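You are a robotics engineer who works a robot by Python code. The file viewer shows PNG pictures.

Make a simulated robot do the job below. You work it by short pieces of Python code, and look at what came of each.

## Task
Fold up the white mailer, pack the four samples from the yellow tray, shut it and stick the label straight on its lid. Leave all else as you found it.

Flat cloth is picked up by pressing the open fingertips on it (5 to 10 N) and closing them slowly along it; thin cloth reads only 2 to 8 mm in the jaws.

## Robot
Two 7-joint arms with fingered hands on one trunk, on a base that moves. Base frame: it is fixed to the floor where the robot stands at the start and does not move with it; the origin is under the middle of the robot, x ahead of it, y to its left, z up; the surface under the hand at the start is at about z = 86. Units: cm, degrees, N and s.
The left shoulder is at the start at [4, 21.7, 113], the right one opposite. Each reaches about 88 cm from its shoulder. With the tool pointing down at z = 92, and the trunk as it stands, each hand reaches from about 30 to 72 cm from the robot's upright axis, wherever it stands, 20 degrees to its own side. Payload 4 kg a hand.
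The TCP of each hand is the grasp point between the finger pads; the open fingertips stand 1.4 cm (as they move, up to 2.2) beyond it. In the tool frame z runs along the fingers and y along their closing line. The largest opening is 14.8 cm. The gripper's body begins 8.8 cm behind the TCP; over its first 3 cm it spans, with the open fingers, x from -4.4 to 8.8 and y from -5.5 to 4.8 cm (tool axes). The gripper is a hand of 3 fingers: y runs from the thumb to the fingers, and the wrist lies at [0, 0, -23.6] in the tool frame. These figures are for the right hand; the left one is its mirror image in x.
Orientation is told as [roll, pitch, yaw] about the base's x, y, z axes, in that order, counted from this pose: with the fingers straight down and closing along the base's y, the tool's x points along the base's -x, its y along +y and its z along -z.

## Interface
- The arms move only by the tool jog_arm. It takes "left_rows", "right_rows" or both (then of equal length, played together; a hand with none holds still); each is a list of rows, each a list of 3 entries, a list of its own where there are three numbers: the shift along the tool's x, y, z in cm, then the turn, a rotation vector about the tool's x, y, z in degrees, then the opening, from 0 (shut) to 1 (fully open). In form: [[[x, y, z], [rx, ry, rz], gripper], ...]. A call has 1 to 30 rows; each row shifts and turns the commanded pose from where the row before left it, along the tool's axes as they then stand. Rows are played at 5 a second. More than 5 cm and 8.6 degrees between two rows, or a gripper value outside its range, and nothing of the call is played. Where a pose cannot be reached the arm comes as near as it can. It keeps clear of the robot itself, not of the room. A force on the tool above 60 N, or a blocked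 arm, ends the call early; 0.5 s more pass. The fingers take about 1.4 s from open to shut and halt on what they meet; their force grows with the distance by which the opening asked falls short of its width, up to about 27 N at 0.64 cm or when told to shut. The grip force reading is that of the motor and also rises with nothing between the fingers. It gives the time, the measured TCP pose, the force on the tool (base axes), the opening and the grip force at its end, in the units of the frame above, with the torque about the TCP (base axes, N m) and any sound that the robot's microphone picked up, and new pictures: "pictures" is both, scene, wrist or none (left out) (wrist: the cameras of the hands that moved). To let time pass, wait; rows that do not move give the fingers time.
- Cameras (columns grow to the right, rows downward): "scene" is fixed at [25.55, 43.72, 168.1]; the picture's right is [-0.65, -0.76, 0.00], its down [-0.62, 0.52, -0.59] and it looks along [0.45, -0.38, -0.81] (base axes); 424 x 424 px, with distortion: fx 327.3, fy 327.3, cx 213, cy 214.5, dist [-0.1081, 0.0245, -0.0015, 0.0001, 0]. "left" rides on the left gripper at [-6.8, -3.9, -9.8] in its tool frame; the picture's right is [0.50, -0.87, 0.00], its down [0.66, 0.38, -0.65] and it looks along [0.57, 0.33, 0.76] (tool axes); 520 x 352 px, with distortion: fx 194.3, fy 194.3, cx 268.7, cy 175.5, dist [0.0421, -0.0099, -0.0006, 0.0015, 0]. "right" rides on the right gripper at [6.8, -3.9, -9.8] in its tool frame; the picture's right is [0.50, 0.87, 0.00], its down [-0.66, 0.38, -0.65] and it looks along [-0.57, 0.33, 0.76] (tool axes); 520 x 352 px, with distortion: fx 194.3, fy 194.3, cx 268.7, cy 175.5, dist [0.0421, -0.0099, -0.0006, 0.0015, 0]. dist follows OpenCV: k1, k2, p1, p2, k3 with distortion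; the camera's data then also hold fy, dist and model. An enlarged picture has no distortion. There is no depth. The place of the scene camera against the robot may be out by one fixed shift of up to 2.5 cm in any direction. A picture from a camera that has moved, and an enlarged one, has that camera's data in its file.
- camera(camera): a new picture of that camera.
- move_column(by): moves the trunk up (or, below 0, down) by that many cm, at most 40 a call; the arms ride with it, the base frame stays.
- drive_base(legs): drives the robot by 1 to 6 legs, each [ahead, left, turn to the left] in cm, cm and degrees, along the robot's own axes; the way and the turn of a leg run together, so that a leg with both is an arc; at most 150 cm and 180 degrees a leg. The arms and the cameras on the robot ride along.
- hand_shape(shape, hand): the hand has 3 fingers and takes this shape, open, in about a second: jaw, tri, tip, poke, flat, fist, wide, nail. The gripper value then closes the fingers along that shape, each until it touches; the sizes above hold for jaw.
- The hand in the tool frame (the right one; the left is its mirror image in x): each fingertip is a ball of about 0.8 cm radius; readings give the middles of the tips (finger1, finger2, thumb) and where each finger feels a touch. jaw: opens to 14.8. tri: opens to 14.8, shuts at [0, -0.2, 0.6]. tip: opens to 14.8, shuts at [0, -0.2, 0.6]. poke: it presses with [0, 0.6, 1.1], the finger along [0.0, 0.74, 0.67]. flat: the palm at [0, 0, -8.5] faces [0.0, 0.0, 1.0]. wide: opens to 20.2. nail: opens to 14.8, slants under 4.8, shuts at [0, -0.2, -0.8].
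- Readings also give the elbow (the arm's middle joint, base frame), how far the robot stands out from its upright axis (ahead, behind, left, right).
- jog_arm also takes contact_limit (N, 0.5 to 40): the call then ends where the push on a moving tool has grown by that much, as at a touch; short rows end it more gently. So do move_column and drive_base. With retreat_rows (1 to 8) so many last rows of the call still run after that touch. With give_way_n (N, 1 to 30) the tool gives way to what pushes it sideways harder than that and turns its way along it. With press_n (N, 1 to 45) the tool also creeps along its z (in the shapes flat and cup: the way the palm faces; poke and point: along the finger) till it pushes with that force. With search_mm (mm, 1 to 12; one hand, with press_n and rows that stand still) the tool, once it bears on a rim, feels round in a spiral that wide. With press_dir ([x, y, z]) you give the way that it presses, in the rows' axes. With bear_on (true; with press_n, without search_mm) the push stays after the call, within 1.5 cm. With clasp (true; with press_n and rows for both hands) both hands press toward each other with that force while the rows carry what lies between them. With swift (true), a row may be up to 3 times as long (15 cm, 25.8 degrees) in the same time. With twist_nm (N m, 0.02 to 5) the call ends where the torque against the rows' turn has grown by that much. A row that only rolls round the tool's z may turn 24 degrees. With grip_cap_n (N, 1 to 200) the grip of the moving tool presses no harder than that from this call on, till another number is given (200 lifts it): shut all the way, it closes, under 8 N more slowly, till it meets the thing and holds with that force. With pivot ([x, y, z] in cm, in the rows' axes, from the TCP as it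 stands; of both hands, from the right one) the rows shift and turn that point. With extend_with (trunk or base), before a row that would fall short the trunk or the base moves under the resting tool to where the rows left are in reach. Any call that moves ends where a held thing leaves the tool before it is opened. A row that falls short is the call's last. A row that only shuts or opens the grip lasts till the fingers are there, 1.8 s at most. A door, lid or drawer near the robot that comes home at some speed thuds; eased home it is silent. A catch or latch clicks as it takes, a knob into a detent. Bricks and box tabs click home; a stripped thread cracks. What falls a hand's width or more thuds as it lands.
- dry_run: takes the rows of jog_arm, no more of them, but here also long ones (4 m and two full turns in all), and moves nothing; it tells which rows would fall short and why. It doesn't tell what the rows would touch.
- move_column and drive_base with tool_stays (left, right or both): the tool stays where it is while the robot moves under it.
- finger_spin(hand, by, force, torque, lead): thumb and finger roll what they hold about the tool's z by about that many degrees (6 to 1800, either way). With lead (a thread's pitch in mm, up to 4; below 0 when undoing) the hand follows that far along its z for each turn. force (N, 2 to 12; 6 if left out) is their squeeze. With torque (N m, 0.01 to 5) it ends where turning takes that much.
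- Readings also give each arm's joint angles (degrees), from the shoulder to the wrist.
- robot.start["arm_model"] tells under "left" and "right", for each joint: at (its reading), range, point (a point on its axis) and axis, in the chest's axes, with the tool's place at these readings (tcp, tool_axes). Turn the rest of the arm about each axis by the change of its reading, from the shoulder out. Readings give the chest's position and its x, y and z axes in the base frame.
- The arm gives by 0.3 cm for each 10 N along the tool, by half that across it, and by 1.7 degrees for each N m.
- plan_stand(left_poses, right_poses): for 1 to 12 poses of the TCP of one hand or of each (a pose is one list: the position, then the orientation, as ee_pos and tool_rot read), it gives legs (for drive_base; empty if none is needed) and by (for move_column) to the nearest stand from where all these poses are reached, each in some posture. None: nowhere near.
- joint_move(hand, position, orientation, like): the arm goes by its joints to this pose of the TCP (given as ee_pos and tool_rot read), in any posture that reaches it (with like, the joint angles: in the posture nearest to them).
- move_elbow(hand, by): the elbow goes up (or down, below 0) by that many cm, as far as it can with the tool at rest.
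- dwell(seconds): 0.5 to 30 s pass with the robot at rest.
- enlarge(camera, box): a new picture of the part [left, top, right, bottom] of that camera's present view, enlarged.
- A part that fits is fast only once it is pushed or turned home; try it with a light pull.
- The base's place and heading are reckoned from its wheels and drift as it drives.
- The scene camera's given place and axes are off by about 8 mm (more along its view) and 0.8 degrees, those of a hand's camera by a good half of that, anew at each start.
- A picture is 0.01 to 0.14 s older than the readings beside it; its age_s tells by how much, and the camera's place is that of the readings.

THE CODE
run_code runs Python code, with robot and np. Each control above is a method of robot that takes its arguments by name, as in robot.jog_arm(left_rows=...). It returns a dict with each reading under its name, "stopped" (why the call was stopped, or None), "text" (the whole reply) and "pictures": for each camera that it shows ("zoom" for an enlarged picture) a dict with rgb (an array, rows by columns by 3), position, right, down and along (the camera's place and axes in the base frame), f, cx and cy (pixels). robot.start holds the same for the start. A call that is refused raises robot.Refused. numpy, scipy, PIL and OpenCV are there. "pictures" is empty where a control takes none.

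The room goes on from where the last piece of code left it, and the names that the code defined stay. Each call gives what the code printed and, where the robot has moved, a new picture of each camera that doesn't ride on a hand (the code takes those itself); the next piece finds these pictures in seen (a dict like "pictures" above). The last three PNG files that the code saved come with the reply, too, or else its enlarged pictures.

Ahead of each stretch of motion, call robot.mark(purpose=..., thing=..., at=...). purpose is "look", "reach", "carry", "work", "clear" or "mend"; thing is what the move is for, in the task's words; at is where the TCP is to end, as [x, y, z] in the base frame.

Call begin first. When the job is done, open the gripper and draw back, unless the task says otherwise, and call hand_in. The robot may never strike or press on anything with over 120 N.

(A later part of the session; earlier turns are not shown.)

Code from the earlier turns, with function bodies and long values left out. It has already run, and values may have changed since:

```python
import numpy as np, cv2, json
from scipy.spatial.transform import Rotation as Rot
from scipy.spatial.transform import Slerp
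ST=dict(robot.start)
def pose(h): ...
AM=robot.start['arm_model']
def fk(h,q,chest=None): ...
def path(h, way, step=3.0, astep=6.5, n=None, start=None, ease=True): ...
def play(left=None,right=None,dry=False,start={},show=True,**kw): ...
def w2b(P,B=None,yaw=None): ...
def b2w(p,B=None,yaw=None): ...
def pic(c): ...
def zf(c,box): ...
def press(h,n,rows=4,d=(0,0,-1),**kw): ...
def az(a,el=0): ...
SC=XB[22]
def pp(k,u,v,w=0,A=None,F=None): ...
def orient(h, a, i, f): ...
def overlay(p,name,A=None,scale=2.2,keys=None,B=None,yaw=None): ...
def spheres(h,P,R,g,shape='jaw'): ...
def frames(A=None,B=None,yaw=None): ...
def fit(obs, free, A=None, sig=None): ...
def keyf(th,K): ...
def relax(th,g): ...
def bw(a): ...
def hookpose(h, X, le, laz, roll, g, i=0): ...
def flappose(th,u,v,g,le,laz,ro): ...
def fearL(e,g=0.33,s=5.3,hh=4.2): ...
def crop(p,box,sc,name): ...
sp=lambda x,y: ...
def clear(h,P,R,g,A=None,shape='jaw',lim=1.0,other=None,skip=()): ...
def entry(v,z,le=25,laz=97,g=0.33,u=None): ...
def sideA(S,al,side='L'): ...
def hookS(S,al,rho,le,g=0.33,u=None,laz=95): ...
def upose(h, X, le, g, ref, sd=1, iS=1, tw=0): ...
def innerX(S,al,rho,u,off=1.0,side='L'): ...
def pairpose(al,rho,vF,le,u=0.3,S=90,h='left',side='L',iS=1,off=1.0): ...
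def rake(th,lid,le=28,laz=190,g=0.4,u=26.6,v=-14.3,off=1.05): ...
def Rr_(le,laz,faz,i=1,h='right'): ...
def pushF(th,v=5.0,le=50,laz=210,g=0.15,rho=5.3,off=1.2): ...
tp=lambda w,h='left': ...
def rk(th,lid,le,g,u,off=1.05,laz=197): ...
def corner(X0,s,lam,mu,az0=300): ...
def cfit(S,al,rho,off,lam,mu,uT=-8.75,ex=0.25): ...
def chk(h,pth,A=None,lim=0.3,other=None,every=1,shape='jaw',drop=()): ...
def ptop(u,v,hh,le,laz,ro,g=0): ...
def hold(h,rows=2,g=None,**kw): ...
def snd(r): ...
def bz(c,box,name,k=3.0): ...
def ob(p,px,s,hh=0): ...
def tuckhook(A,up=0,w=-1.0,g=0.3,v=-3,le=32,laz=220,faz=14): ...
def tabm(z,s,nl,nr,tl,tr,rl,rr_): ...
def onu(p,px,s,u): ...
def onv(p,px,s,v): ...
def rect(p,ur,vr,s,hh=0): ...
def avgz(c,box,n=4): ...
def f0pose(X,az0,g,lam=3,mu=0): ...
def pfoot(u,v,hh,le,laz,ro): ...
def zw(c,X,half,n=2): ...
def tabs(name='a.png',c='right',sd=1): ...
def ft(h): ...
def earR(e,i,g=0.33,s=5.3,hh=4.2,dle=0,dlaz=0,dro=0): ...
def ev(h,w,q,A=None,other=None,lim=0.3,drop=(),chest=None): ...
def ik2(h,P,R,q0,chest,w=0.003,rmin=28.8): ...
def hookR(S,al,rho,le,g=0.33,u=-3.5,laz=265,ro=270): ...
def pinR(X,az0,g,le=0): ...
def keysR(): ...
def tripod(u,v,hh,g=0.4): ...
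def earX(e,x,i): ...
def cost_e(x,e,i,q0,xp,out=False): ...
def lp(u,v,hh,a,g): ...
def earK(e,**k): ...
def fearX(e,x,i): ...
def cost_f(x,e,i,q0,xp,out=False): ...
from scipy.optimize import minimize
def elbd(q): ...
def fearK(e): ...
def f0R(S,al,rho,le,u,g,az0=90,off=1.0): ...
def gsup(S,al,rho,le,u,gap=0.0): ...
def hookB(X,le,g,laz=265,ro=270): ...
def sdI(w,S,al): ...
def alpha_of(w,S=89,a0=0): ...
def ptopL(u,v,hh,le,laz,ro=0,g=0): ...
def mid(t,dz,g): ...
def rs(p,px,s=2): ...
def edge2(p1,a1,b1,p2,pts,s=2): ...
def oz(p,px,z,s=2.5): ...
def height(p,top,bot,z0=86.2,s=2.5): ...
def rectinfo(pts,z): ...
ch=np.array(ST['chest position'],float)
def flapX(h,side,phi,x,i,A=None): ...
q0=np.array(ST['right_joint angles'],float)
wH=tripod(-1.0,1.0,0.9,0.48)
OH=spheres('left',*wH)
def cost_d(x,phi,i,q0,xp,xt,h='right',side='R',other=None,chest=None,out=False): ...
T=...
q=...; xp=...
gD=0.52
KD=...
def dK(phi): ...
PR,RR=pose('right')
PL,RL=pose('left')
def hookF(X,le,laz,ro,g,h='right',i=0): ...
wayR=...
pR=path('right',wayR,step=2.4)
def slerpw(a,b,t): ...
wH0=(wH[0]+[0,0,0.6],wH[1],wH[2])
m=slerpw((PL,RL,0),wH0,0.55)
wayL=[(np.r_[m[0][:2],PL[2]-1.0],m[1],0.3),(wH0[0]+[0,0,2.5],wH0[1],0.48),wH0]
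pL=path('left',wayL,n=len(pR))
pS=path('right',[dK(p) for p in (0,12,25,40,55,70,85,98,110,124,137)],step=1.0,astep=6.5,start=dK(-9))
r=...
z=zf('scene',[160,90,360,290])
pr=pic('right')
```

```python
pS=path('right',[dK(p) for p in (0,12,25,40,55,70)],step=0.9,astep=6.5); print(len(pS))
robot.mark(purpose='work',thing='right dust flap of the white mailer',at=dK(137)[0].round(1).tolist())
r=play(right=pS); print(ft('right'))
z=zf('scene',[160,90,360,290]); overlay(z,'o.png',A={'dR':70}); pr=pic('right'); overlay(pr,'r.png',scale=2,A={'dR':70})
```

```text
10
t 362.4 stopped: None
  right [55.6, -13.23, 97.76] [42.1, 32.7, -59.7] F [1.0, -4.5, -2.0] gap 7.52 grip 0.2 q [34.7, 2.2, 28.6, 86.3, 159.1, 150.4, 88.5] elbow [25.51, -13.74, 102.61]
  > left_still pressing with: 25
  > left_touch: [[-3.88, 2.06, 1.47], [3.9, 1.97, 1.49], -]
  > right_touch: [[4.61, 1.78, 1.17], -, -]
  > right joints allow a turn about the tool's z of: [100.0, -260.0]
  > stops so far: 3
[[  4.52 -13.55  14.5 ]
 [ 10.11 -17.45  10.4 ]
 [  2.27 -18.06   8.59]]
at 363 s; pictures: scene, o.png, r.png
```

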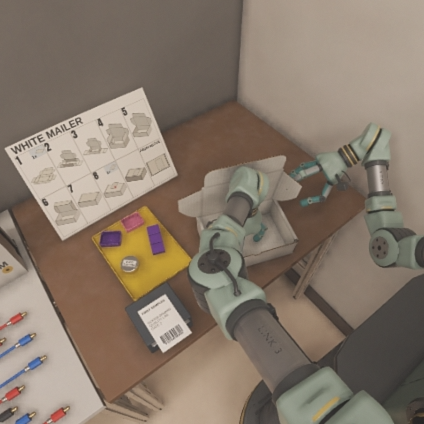

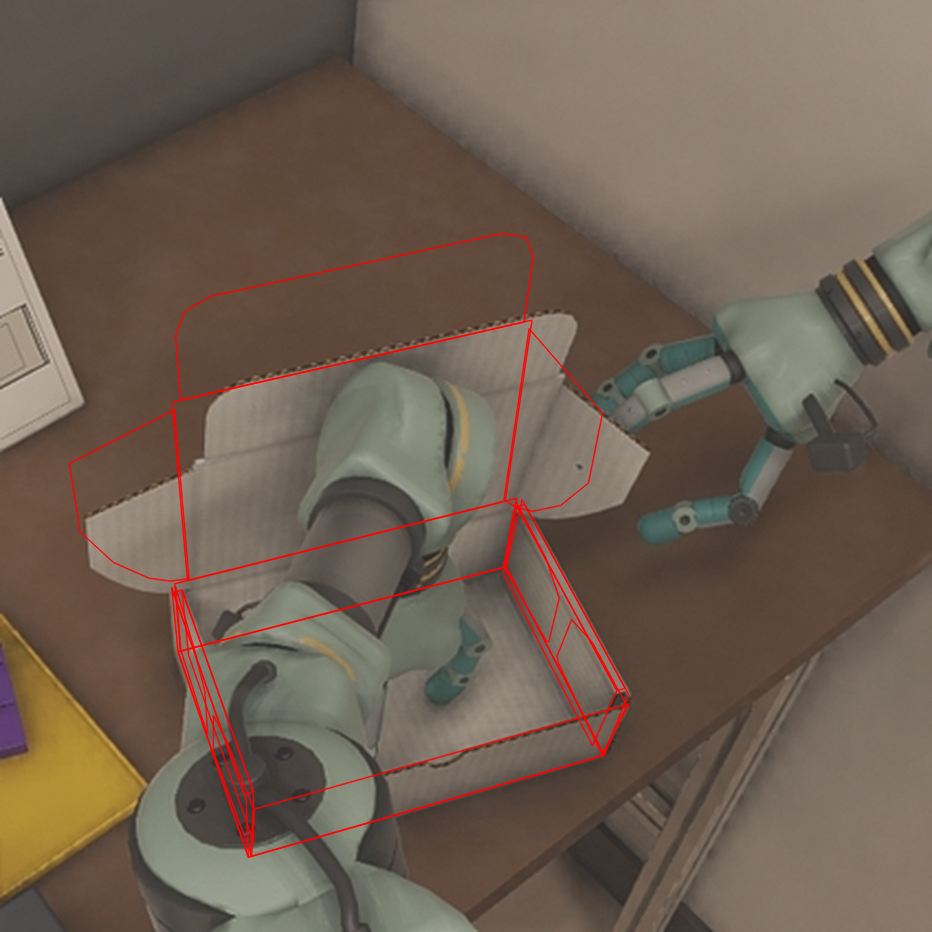

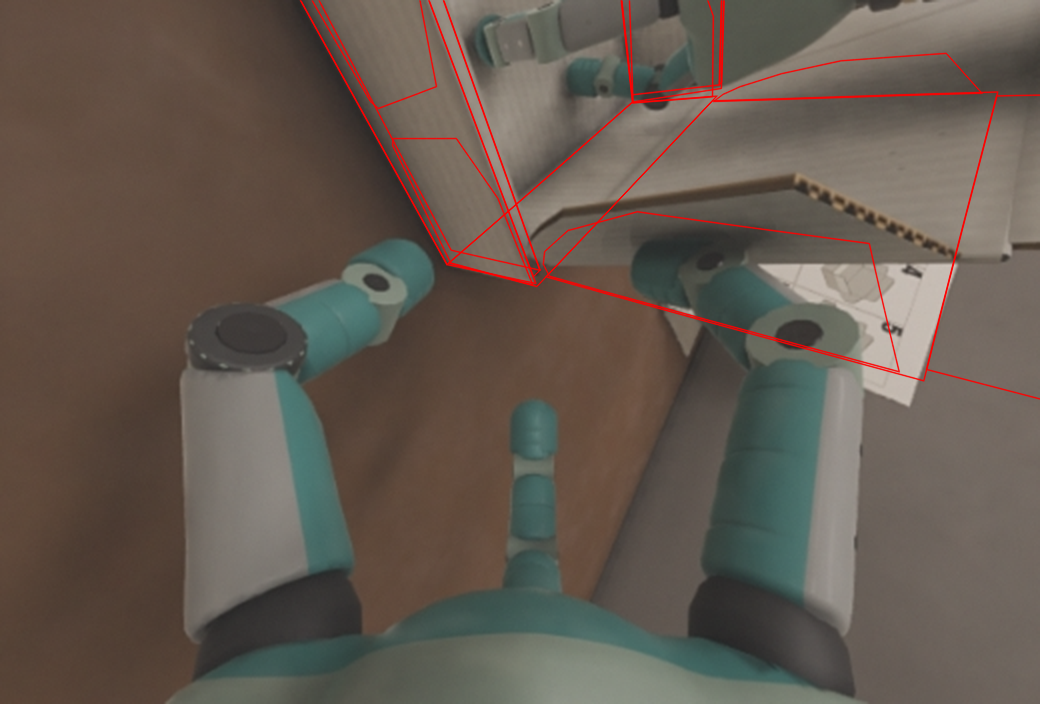

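```python
TT=((36.4,-8),(36.4,8))
obs=[(z,2.2,'dL',(27.02,16.95),(86,519)),(z,2.2,'lid',(29.8,10.8),(196,461)),(z,2.2,'dR',(27.02,-16.95),(648,453)),(z,2.2,'lid',(29.8,-10.8),(563,376)),(z,2.2,'tuck',TT,(240,385)),(z,2.2,'tuck',TT,(550,312))]
obs+=[(pr,2,'dR',(27.02,-16.95,-0.1),(797,182)),(pr,2,'dR',(21.45,-16.97,-0.1),(563,213)),(pr,2,'dR',(29.2,-10.7,-0.1),(955,257)),(pr,2,'lid',(29.8,-10.8,-0.1),(1003,255))]
A2=fit(obs,['back','lid','dR','tuck'],A={'lid':15,'dR':40})
overlay(z,'o.png',A=A2); overlay(pr,'r.png',scale=2,A=A2); bz('right',[235,85,345,160],'a.png')
print(clear('left',*pose('left'),0.48,A=A2,lim=2)); print(ST['left_ft_force'],ST['left_torque'])
F=frames(A2); P,R=pose('right'); X=P+R@np.array(ST['right_fingertips'][0]); print(((X-F['dR'][:3,3])@F['dR'][:3,:3]/SC**2-[14.9,-10.7,0]).round(2))
```

```text
{'back': (96.03, 1.5), 'lid': (1.81, 2.2), 'dR': (47.53, 0.8), 'tuck': (2.24, 1.2)} max err 0.27
{'f0-base': 1.1, 'tip0-base': 0.1, 'f1-base': 1.0, 'tip1-base': 0.1, 'f2-base': 1.0, 'tip2-base': 0.0, 'f2-back': 1.7, 'f0-front': 1.3, 'f2-lid': 2.0, 'palm-lid': 1.8, 'wrist-lid': -0.3, 'wrist-tuck': -2.1, 'f0-table': 1.3, 'tip0-table': 0.3, 'f1-table': 1.2, 'tip1-table': 0.3, 'f2-table': 1.2, 'tip2-table': 0.2}
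[-0.7, 3.5, 25.7] [0.14, 0.51, -0.07]
[ 7.86 -3.07 -1.25]
at 363 s; pictures: o.png, r.png, a.png
```

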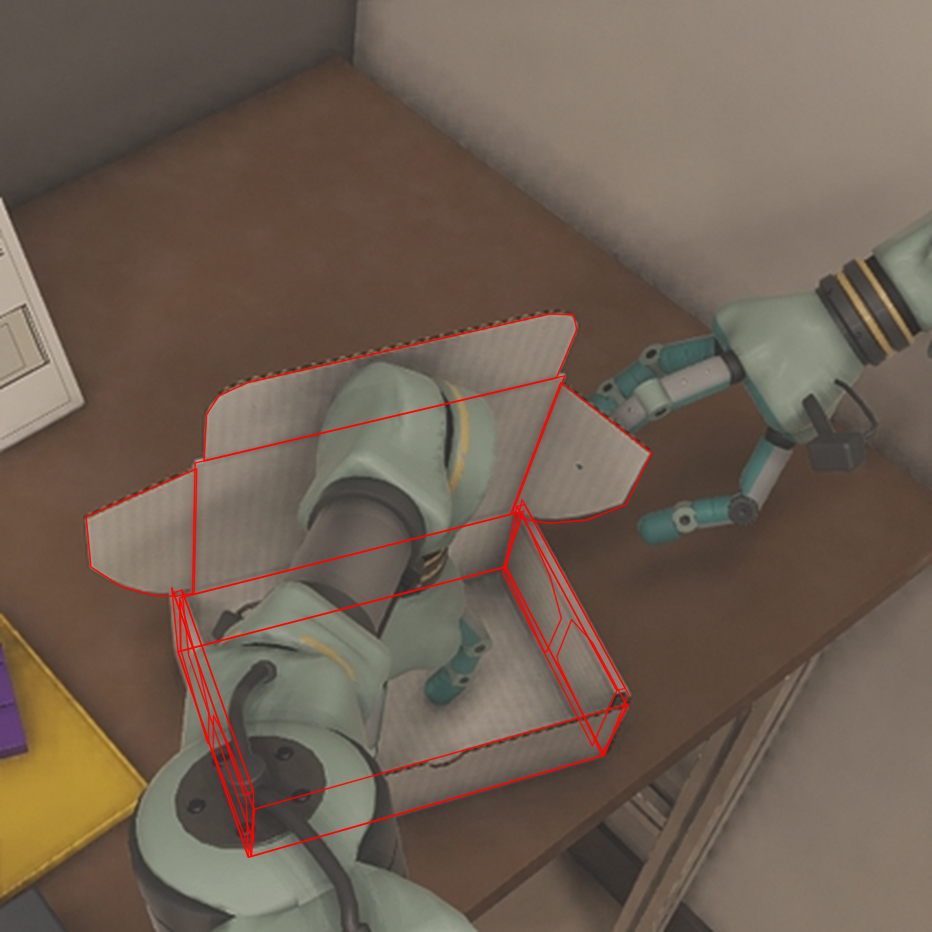

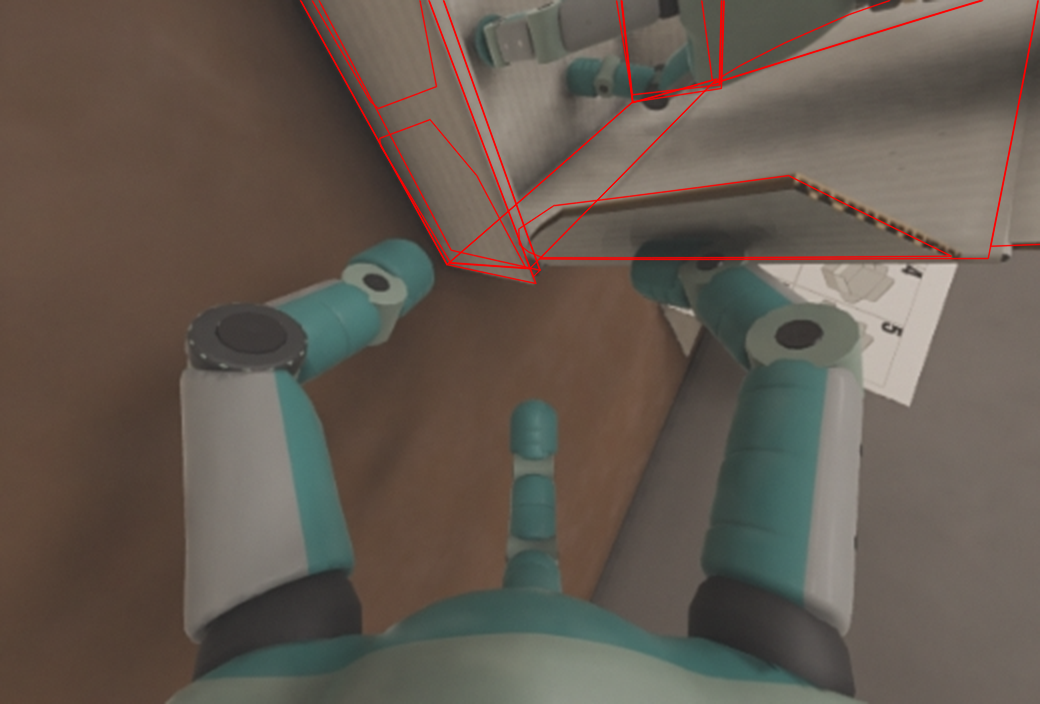

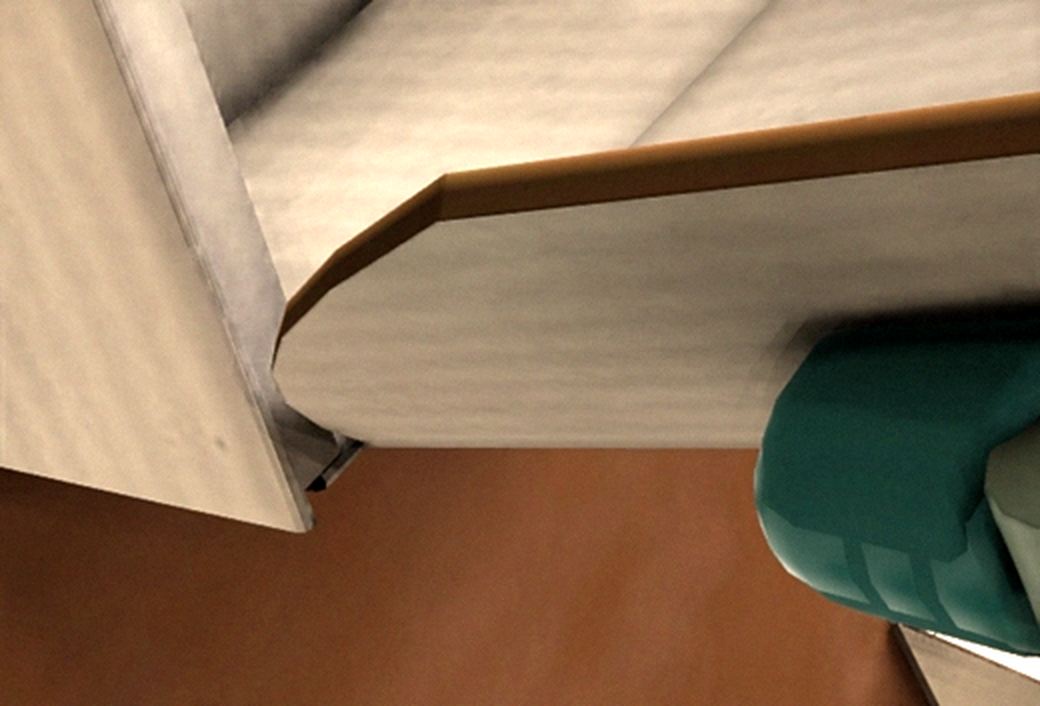

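```python
pS=path('right',[dK(p) for p in (85,98,110,124,135)],step=0.6,astep=6.5); print(len(pS))
r=play(right=pS,contact_limit=7); print(ft('right'))
z=zf('scene',[160,90,360,290]); overlay(z,'o.png',A={'dR':135}); pr=pic('right'); overlay(pr,'r.png',scale=2,A={'dR':135})
```

```text
22
t 367.9 stopped: None
  right [62.29, -7.43, 102.3] [59.3, -25.0, -8.7] F [-2.2, -1.9, -0.5] gap 7.6 grip 0.0 q [48.6, -5.1, 38.9, 68.3, 154.3, 146.9, 8.2] elbow [31.74, -10.24, 108.62]
  > left_still pressing with: 25
  > left_touch: [[-3.95, 2.1, 1.53], [3.97, 2.15, 1.53], [-0.09, -4.73, 1.35]]
  > right_touch: [[3.49, 2.15, 0.96], -, -]
  > right joints allow a turn about the tool's z of: [200.0, -180.0]
  > stops so far: 3
[[  4.86  -8.23  15.96]
 [ 11.93  -6.47  19.39]
 [ 11.77 -10.19  12.24]]
at 368 s; pictures: scene, o.png, r.png
```

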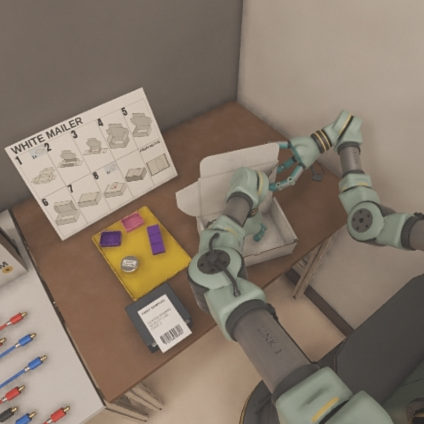

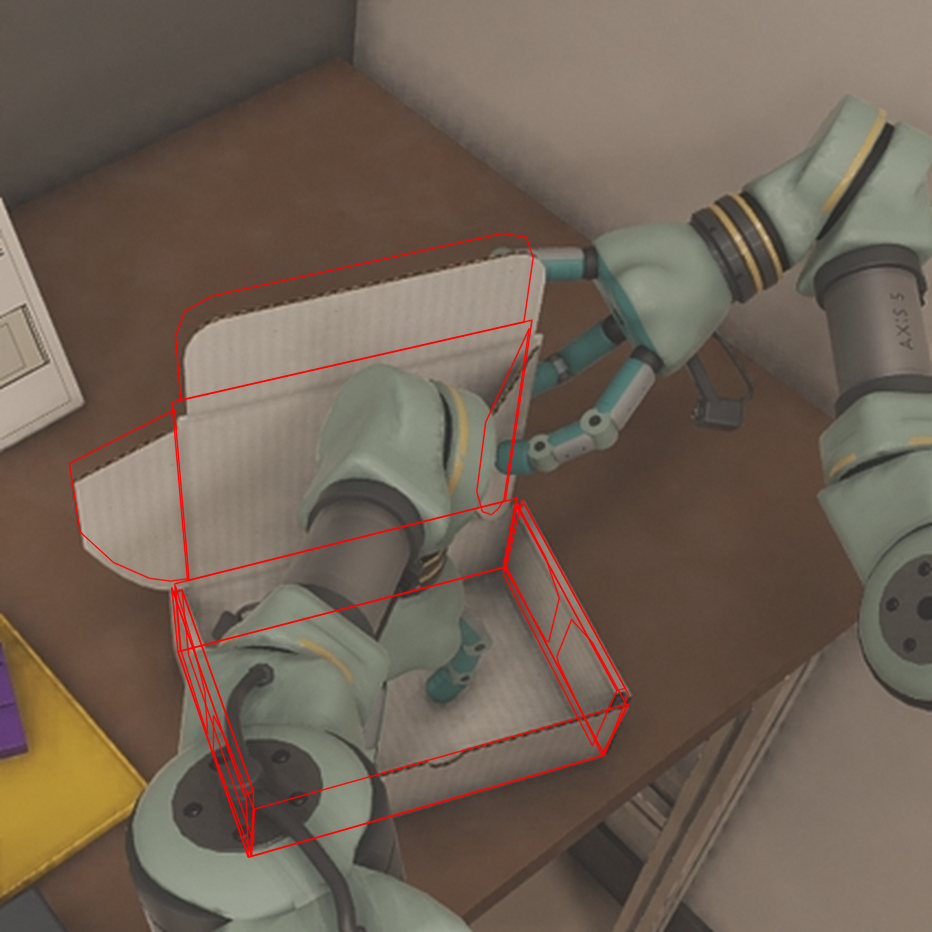

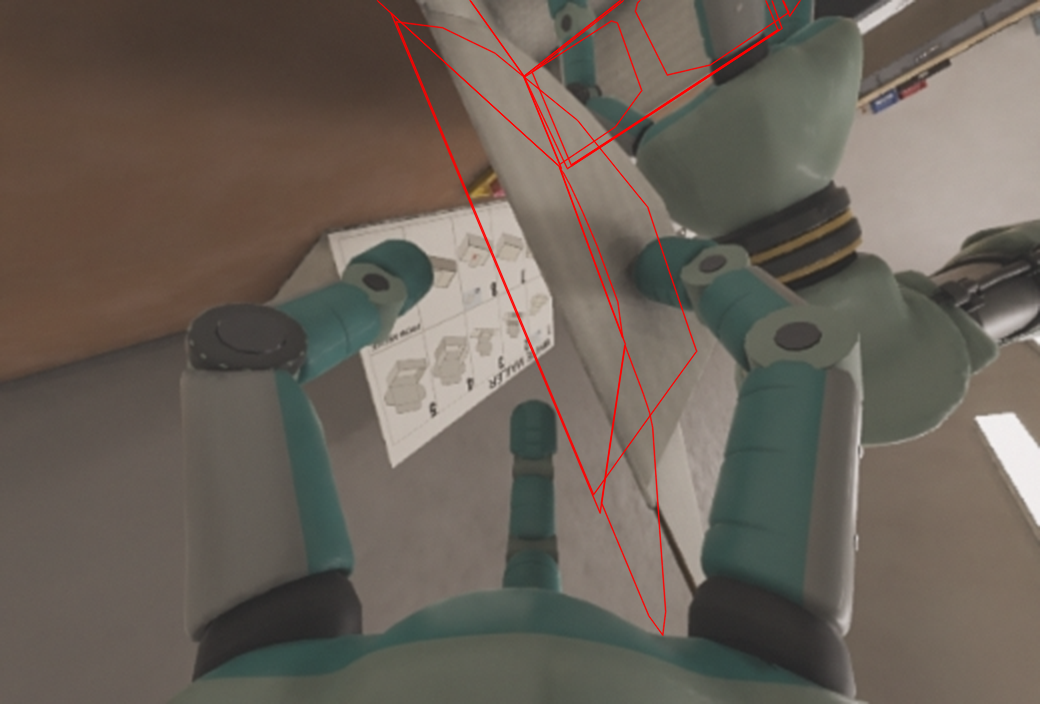

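```python
P,R=pose('right'); D=bw([-1.15,1.0,0])
pth=[(P+D*t,R,g) for t,g in ((0.2,0.38),(0.5,0.24),(0.8,0.1),(1,0),(1,0),(1,0),(1,0),(1,0),(1,0),(1,0),(1,0))]
r=play(right=pth,grip_cap_n=12); print(ft('right'),ST['right_fingertips'])
z=zf('scene',[160,90,360,290]); overlay(z,'o.png',A={'dR':175},keys=['base','back']); pr=pic('right'); overlay(pr,'r.png',scale=2,keys=['base'])
```

```text
t 371.2 stopped: None
  right [61.83, -6.06, 102.31] [59.4, -24.9, -8.9] F [-1.6, -0.1, -0.4] gap 1.4 grip 4.7 q [47.0, -7.1, 38.2, 72.0, 153.7, 147.9, 9.0] elbow [31.5, -8.57, 107.87]
  > left_mean force: [-0.22, 1.35, 24.68]
  > left_still pressing with: 25
  > left_touch: [[-3.87, 2.06, 1.47], [3.9, 2.1, 1.5], [-0.01, -4.63, 1.43]]
  > right_mean force: [-1.02, -0.5, -0.06]
  > right_touch: [[2.84, 1.95, 0.93], -, -]
  > right joints allow a turn about the tool's z of: [200.0, -190.0]
  > stops so far: 3
[[ 4.63 -7.18 16.06]
 [ 8.88 -6.84 16.47]
 [ 8.88 -7.48 15.44]] [[3.4, 2.05, 0.52], [-0.59, 0.49, 0.64], [-0.02, -0.57, 0.54]]
at 371 s; pictures: scene, o.png, r.png
```

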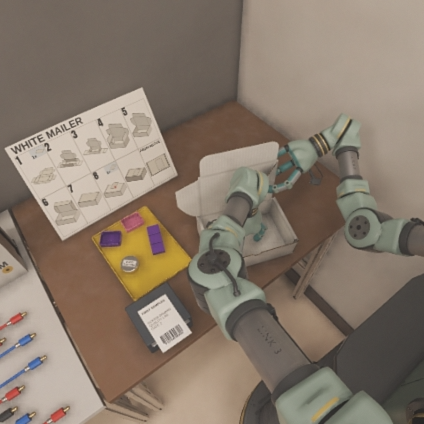

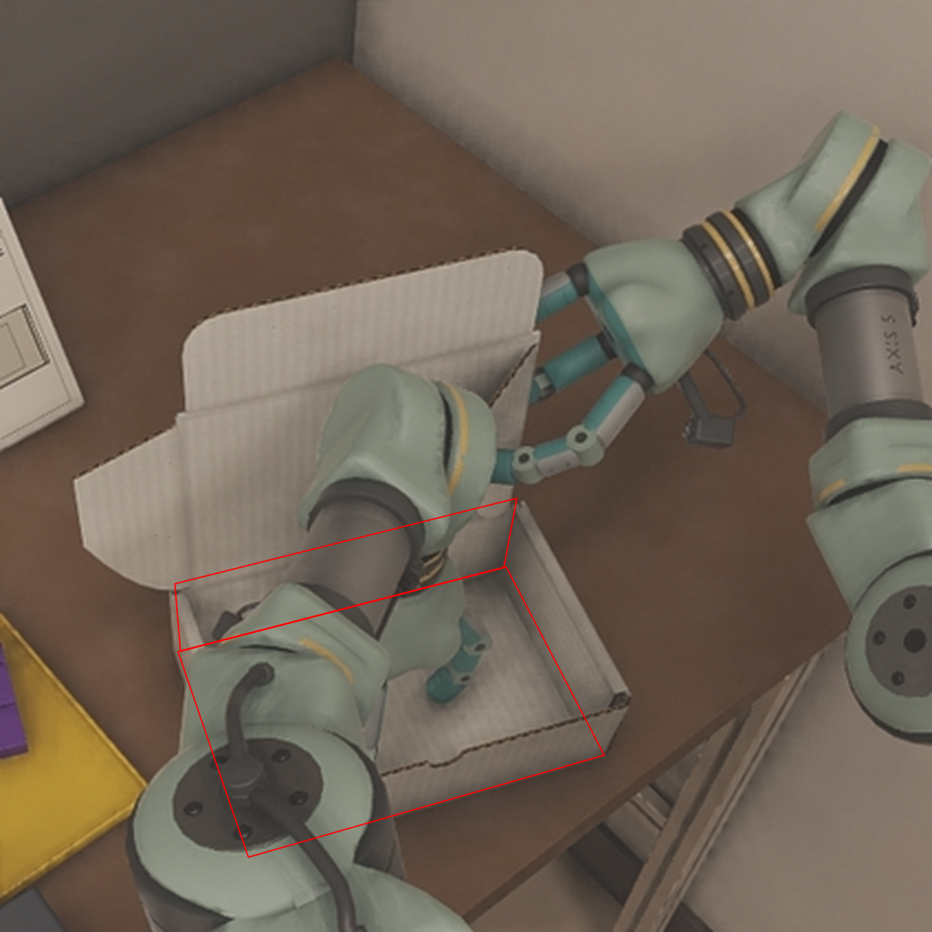

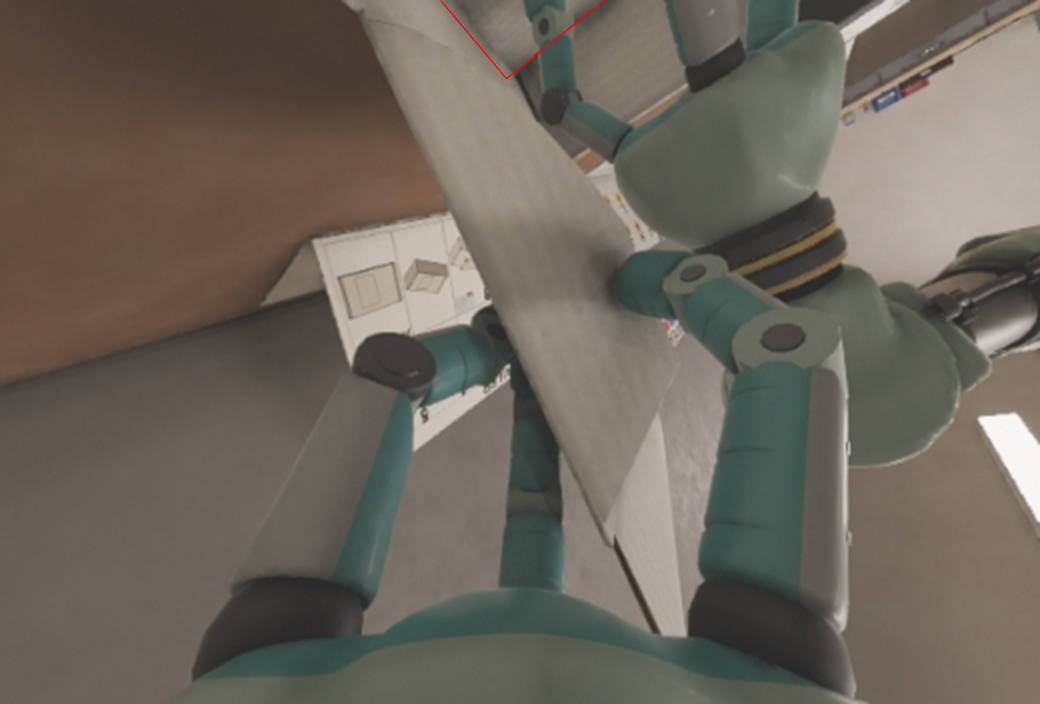

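```python
r=hold('right',rows=5,g=0); print(ft('right'),ST['right_fingertips'])
z=zf('scene',[160,90,360,290]); overlay(z,'o.png',keys=['base']); pr=pic('right'); overlay(pr,'r.png',scale=2,keys=['base'])
```

```text
t 372.6 stopped: None
  right [61.84, -6.06, 102.3] [59.4, -24.9, -8.9] F [-0.7, -1.0, 0.4] gap 1.38 grip 5.2 q [47.0, -7.1, 38.2, 71.9, 153.7, 147.9, 9.0] elbow [31.52, -8.86, 107.81]
  > left_mean force: [-0.06, 1.23, 25.03]
  > left_still pressing with: 25
  > left_touch: [[-3.86, 2.11, 1.52], [3.91, 2.14, 1.43], -]
  > right_mean force: [-1.14, -0.1, 0.03]
  > right_touch: [[2.8, 1.75, 0.8], -, -]
  > right joints allow a turn about the tool's z of: [200.0, -190.0]
  > stops so far: 3
[[ 4.63 -7.18 16.05]
 [ 8.89 -6.83 16.46]
 [ 8.89 -7.48 15.43]] [[3.4, 2.05, 0.52], [-0.59, 0.49, 0.64], [-0.02, -0.57, 0.54]]
at 373 s; pictures: scene, o.png, r.png
```

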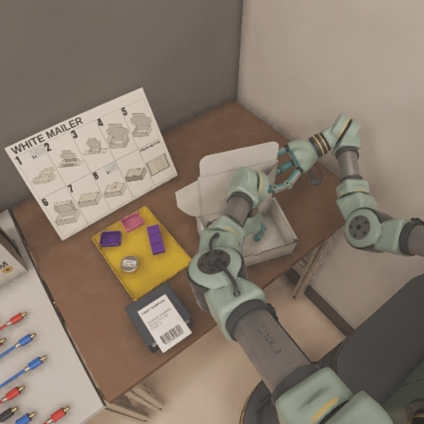

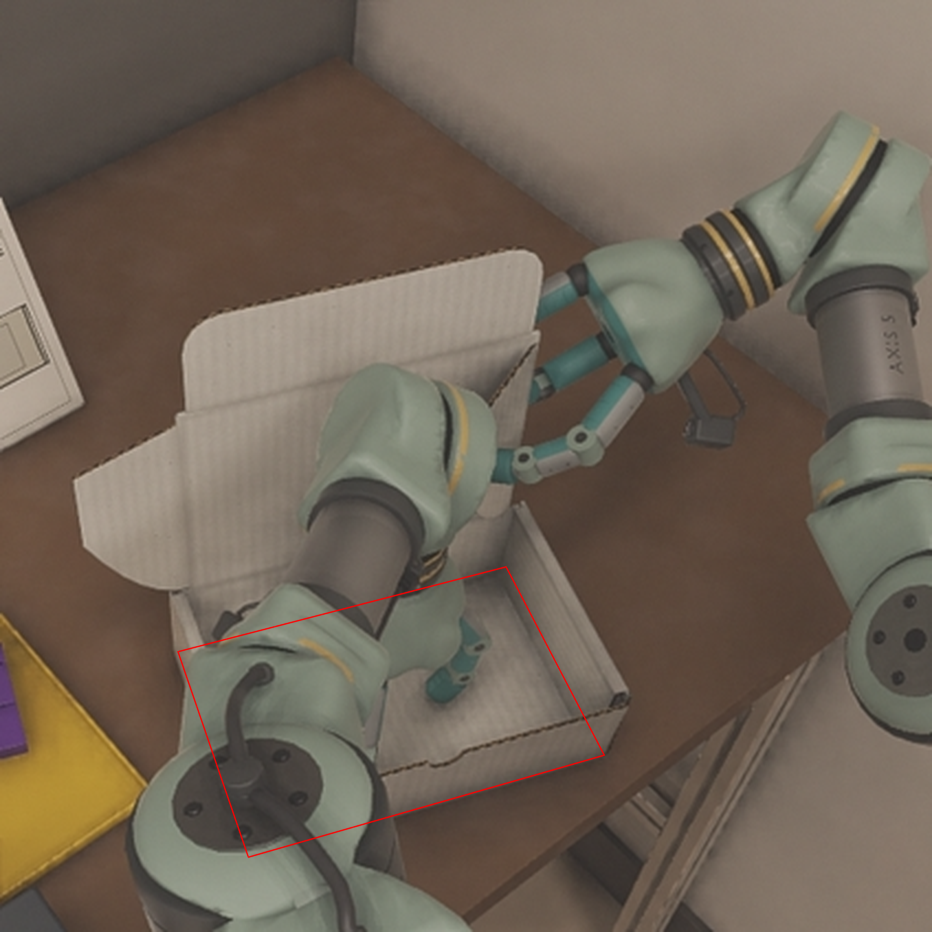

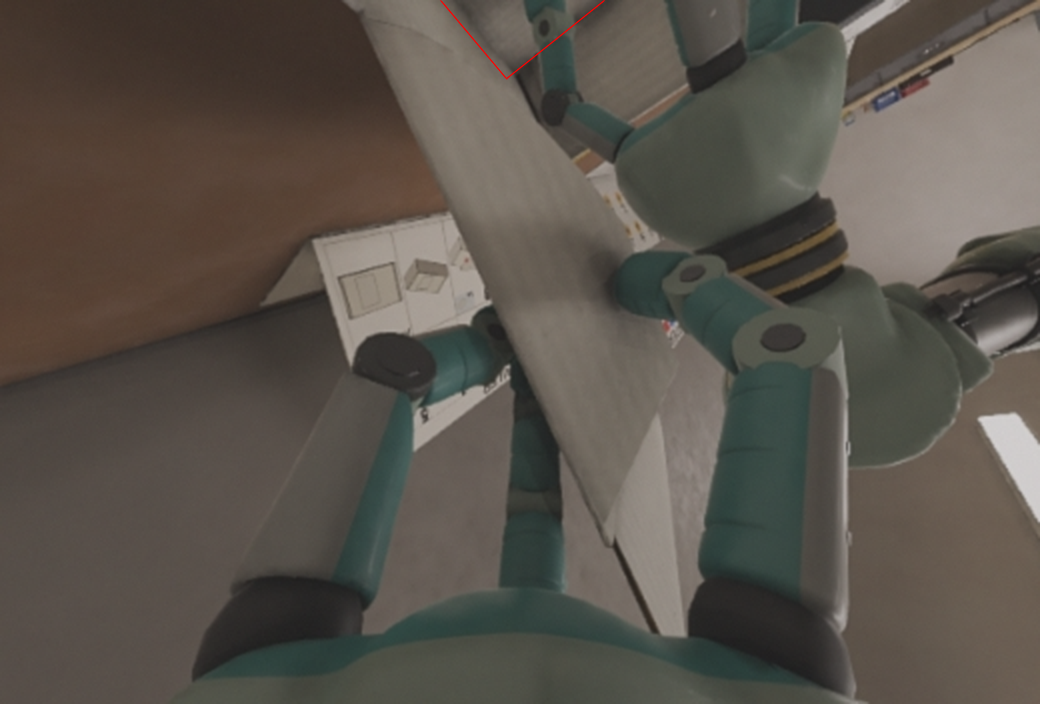

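```python
HE=((15.5,-10.75,-0.2),(29.2,-10.75,-0.2))
obs=[(pr,2,'lid',HE,(400,100)),(pr,2,'lid',HE,(500,325)),(pr,2,'lid',HE,(600,525)),(pr,2,'dR',(27.02,-16.95,-0.2),(679,352)),(pr,2,'lid',(29.8,-10.8,-0.1),(612,543))]
obs+=[(z,2.2,'dL',(27.02,16.95),(75,480)),(z,2.2,'lid',(29.8,10.8),(177,414)),(z,2.2,'lid',(29.8,-10.8),(539,332)),(z,2.2,'tuck',TT,(230,314)),(z,2.2,'tuck',TT,(510,251))]
A2=fit(obs,['back','lid','dR'],A={'dR':150}); A3=fit(obs[:5],['back','lid','dR'],A={'dR':150})
for A in (A2,A3): print(w2b(pp('lid',23.9,-7.3,-0.24,A)).round(2))
overlay(pr,'r.png',scale=2,A=A2,keys=['lid','dR','back'])
```

```text
{'back': (95.0, 0.9), 'lid': (-8.71, 1.3), 'dR': (146.79, 1.2)} max err 0.28
{'back': (94.81, 0.9), 'lid': (-7.48, 1.5), 'dR': (148.73, 1.2)} max err 0.1
[ 7.92 -7.22 15.87]
[ 7.78 -7.22 15.89]
at 373 s; pictures: r.png
```

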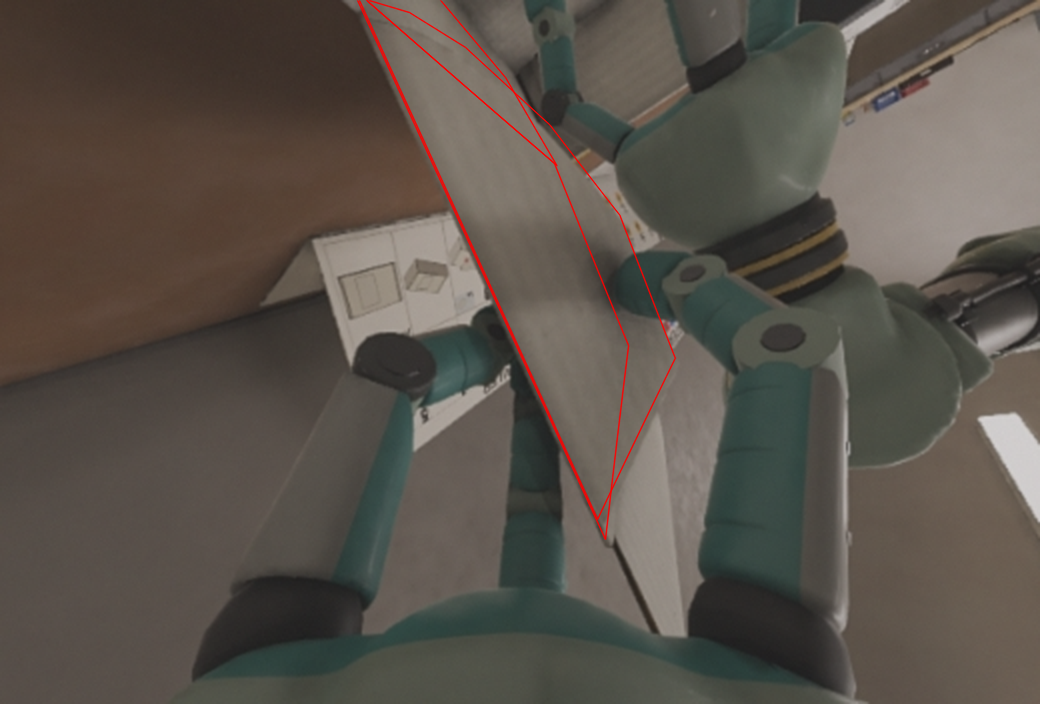

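```python
P,R=pose('right'); D=bw([-0.45,0.15,0])
r=play(right=[(P+D*0.6,R,0)]+[(P+D,R,0)]*8); print(ft('right'),ST['right_fingertips'])
pr=pic('right'); overlay(pr,'r.png',scale=2,keys=['base'])
```

```text
t 374.9 stopped: None
  right [61.58, -5.69, 102.29] [59.4, -24.9, -8.9] F [-0.5, -1.4, -0.3] gap 0.39 grip 8.0 q [46.3, -7.6, 37.8, 73.3, 153.5, 148.5, 9.2] elbow [31.11, -8.26, 107.88]
  > left_mean force: [-0.24, 1.6, 24.69]
  > left_still pressing with: 25
  > left_touch: [[-3.95, 1.98, 1.49], [3.93, 2.06, 1.46], [-0.07, -4.68, 1.35]]
  > right_mean force: [-0.6, -1.11, -0.08]
  > right_touch: [[2.0, 1.37, 0.58], -, -]
  > right joints allow a turn about the tool's z of: [190.0, -190.0]
  > stops so far: 3
[[ 5.11 -7.1  16.02]
 [ 8.3  -6.46 16.58]
 [ 8.36 -7.01 15.69]] [[2.69, 1.56, 0.39], [-0.5, 0.75, 0.7], [-0.06, -0.2, 0.62]]
at 375 s; pictures: scene, r.png
```

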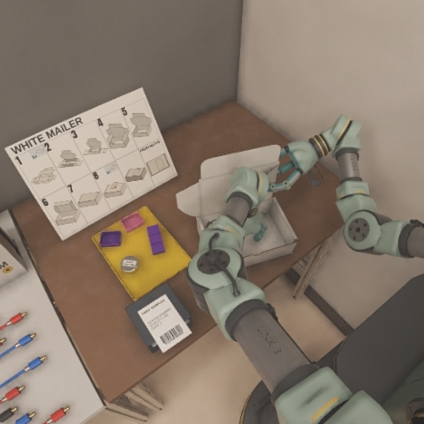

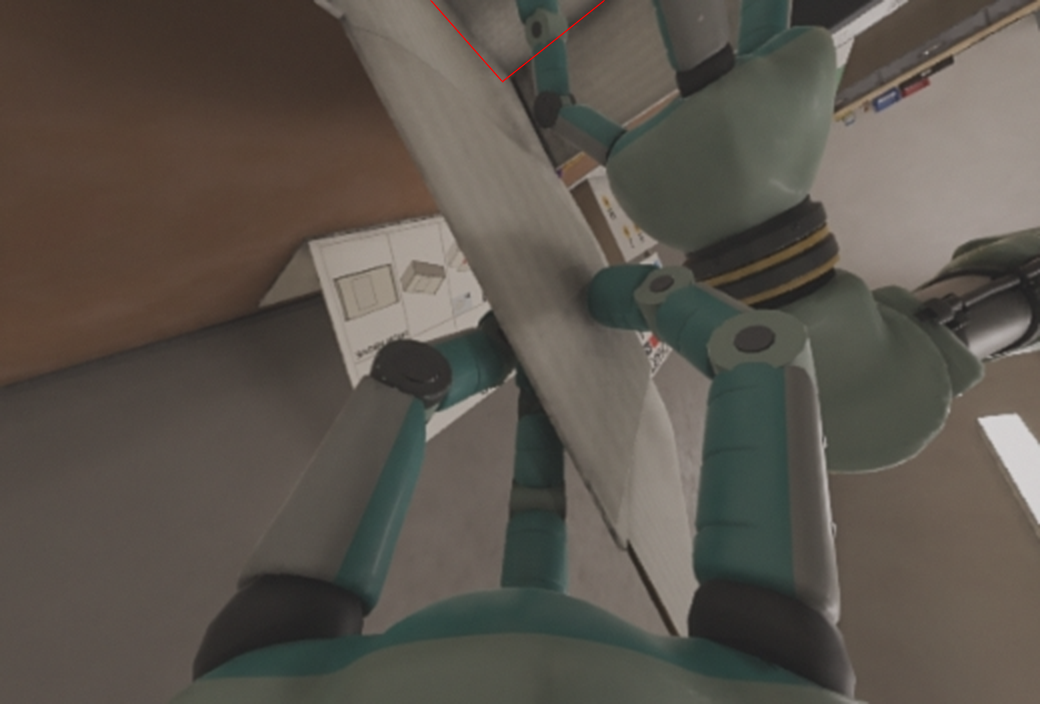

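```python
r=hold('right',rows=5,g=0,grip_cap_n=22); print(ft('right'),ST['right_fingertips'])
pr=pic('right'); overlay(pr,'r.png',scale=2,keys=['base'])
```

```text
t 376.4 stopped: stopped in row 5 (right hand): the held thing left the tool; the commanded pose is now the measured one
  right [61.53, -5.68, 102.29] [59.4, -24.9, -8.9] F [-0.9, -0.1, 0.4] gap 0.03 grip 14.5 q [46.3, -7.6, 37.7, 73.5, 153.5, 148.6, 9.2] elbow [31.19, -8.57, 107.67]
  > left_mean force: [0.28, 1.23, 24.97]
  > left_still pressing with: 25
  > left_touch: [[-3.96, 2.17, 1.5], [3.92, 1.99, 1.49], -]
  > right_mean force: [-0.14, -1.11, 0.25]
  > right_touch: [[1.27, 0.78, 0.29], -, -]
  > right joints allow a turn about the tool's z of: [190.0, -190.0]
  > stops so far: 3
  > stopped in row 5 (right hand): the held thing left the tool; the commanded pose is now the measured one
[[ 6.02 -7.33 16.04]
 [ 8.07 -6.41 16.49]
 [ 8.23 -7.   15.73]] [[1.88, 1.03, 0.18], [-0.31, 0.79, 0.79], [-0.01, -0.12, 0.62]]
at 376 s; pictures: scene, r.png
```

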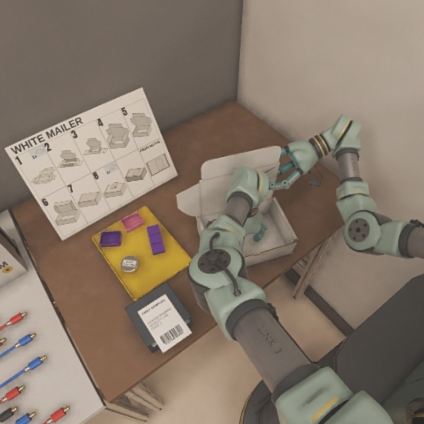

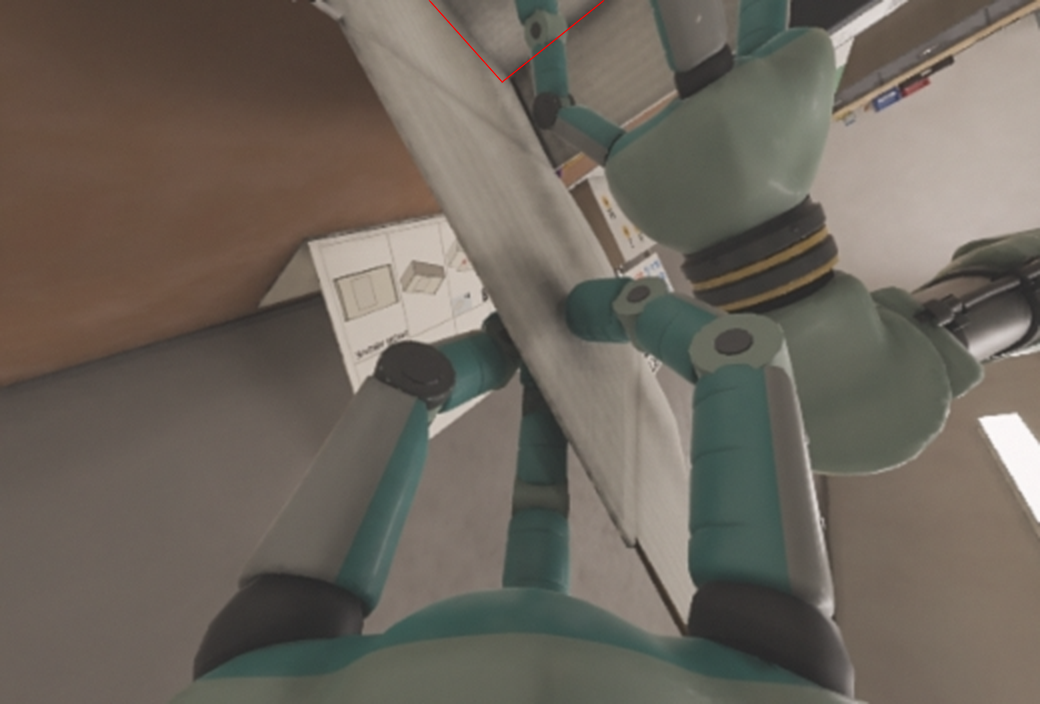

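```python
zr=bz('right',[270,150,370,290],'r.png')
obs=[(pr,2,'lid',HE,(398,100)),(pr,2,'lid',HE,(505,325)),(pr,2,'lid',HE,(615,525)),(pr,2,'lid',(29.8,-10.8,-0.1),(630,545)),(pr,2,'dR',((29.2,-10.7,-0.2),(27.02,-16.95,-0.2)),(634,400))]
A3=fit(obs,['back','lid','dR'],A={'dR':170,'back':95,'lid':-7})
```

```text
{'back': (97.41, 1.0), 'lid': (-7.87, 1.5), 'dR': (168.84, 1.8)} max err 0.15
at 376 s; pictures: r.png
```

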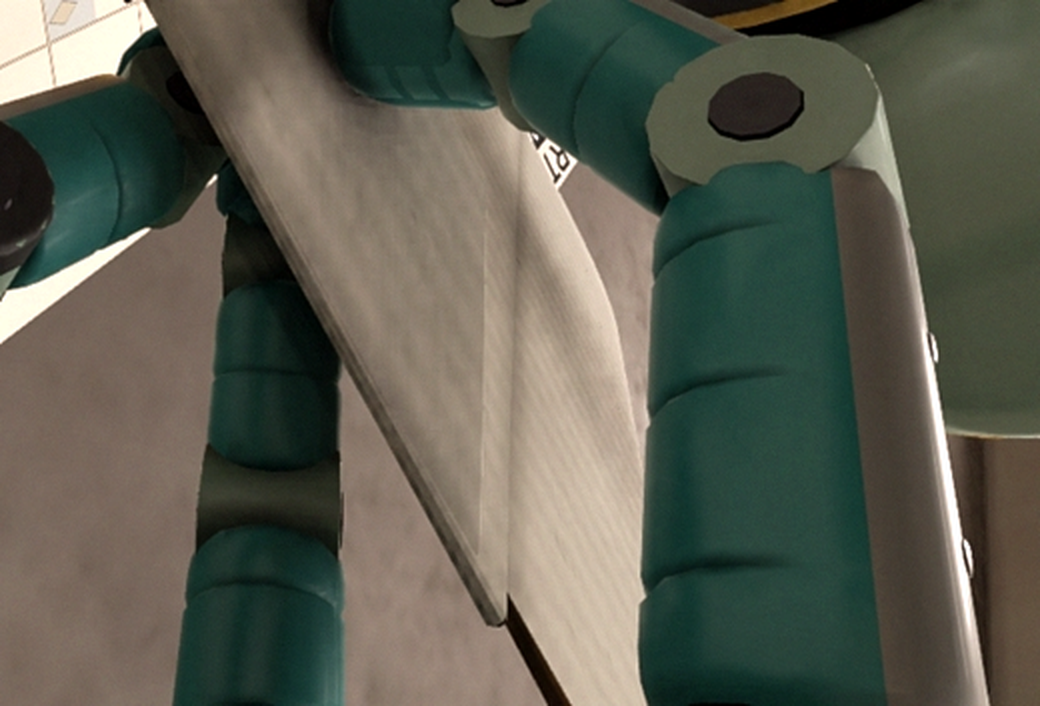

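```python
print(AM['left']['range'], ST['stands out'], ST['trunk travel left (down, up)'])
def vert(h,X,i,a): return np.array(X,float),orient(h,[0,0,1.],i,az(a))
def mirx(x): x=np.array(x,float).copy(); x[1]=360-x[1]; x[2]=180-x[2]; return x
def dKL(phi,A=None): return flapX('left','L',phi,mirx(keyf(phi,KD)),0,A)
print(tp(dK(0),'right'),tp(dKL(0)),tp(dK(135),'right'),tp(dKL(135)))
ql=np.array(ST['left_joint angles'],float); qr=np.array(ST['right_joint angles'],float)
def best(h,w,q0,chest,j7s=(-120,-40,40,120)):
    b=None
    for j7 in j7s:
        q,e=ik2(h,w[0],w[1],np.r_[q0[:6],j7],chest)
        if b is None or e<b[1]-0.01: b=(q,e)
    return b
tests=[('left','pink',vert('left',[82.8,25.8,88],1,270)),('left','purple',vert('left',[81.9,33.9,88],1,270)),('left','flap0',dKL(-9)),('left','flap135',dKL(135)),('left','box',vert('left',b2w([-3,-6,2]),1,250)),('right','hold',vert('right',b2w([-1.5,-1,1.5]),0,67))]
for dx,dy in ((11,0),(13,3),(15,3),(13,7)):
    c=ch+[dx,dy,0]; print(dx,dy)
    for h,n,w in tests:
        q,e=best(h,w,ql if h=='left' else qr,c); print('   ',n,q.round(0),round(e,2),fk(h,q,c)[2][3].round(0))
```

```text
[[-66.0, 170.0], [-23.0, 147.0], [-147.0, 147.0], [2.0, 144.0], [-164.0, 164.0], [-164.0, 164.0], [-172.0, 172.0]] [64.4, 27.6, 27.6, 39.3] [-48.0, 2.6]
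[[9.8, -15.7, 13.6], [10.4, -21.8, 8.3], [3.1, -18.9, 10.4]] [[9.8, 15.7, 13.6], [10.4, 21.8, 8.3], [3.1, 18.9, 10.4]] [[5.1, -8.2, 16.0], [12.2, -6.5, 19.4], [11.9, -10.2, 12.3]] [[5.1, 8.2, 16.0], [12.2, 6.5, 19.4], [11.9, 10.2, 12.3]]
11 0
    pink [  70.   -4.  -52.   11. -156.   81.   20.] 3.23 [ 51.  30. 120.]
    purple [  70.    3.  -63.   11. -143.   82.   13.] 2.34 [ 51.  34. 120.]
    flap0 [  66.   12.  -55.   38. -120.  107.  138.] 0.01 [ 50.  40. 118.]
    flap135 [  67.    3.  -54.   27. -104.  111.   18.] 0.0 [ 51.  35. 118.]
    box [  57.   -7.  -84.   80. -162.  115.   56.] 0.01 [ 47.  27. 112.]
    hold [ 30.  11. -39. 103. 137. 162. 147.] 0.01 [ 36. -14. 101.]
13 3
    pink [  69.   -6.  -51.   11. -159.   84.   21.] 2.34 [ 53.  31. 120.]
    purple [  70.    1.  -65.   11. -143.   86.   14.] 1.23 [ 53.  36. 120.]
    flap0 [  61.   12.  -50.   49. -126.  107.  146.] 0.01 [ 51.  43. 115.]
    flap135 [  62.    5.  -51.   41. -105.  105.   30.] 0.01 [ 52.  38. 116.]
    box [  56.  -11.  -85.   78. -162.  114.   59.] 0.01 [ 48.  28. 112.]
    hold [ 27.  17. -39. 109. 141. 162. 149.] 0.01 [ 37. -14. 101.]
15 3
    pink [  70.   -6.  -64.   11. -147.   86.   21.] 1.18 [ 55.  31. 120.]
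    purple [  71.    1.  -75.   10. -133.   88.   13.] 0.06 [ 55.  35. 120.]
    flap0 [  57.   14.  -46.   59. -130.  110.  150.] 0.01 [ 52.  45. 113.]
    flap135 [  59.    9.  -53.   52. -101.  100.   38.] 0.0 [ 53.  41. 114.]
    box [  56.  -11.  -87.   82. -162.  115.   63.] 0.01 [ 50.  28. 112.]
    hold [ 27.  19. -42. 113. 143. 162. 153.] 0.01 [ 38. -15. 101.]
13 7
    pink [  70.   -9.  -59.   11. -152.   82.   26.] 2.84 [ 52.  33. 120.]
    purple [  70.   -2.  -64.   11. -145.   85.   18.] 1.44 [ 53.  37. 120.]
    flap0 [  62.    8.  -50.   47. -127.  105.  149.] 0.01 [ 51.  44. 116.]
    flap135 [  63.   -1.  -51.   35. -105.  102.   30.] 0.01 [ 52.  39. 116.]
    box [  56.  -18.  -85.   68. -162.  112.   58.] 0.01 [ 47.  27. 113.]
    hold [ 25.  20. -34. 111. 142. 162. 145.] 0.01 [ 35. -13. 101.]
at 376 s; pictures: none, as the robot has not moved
```

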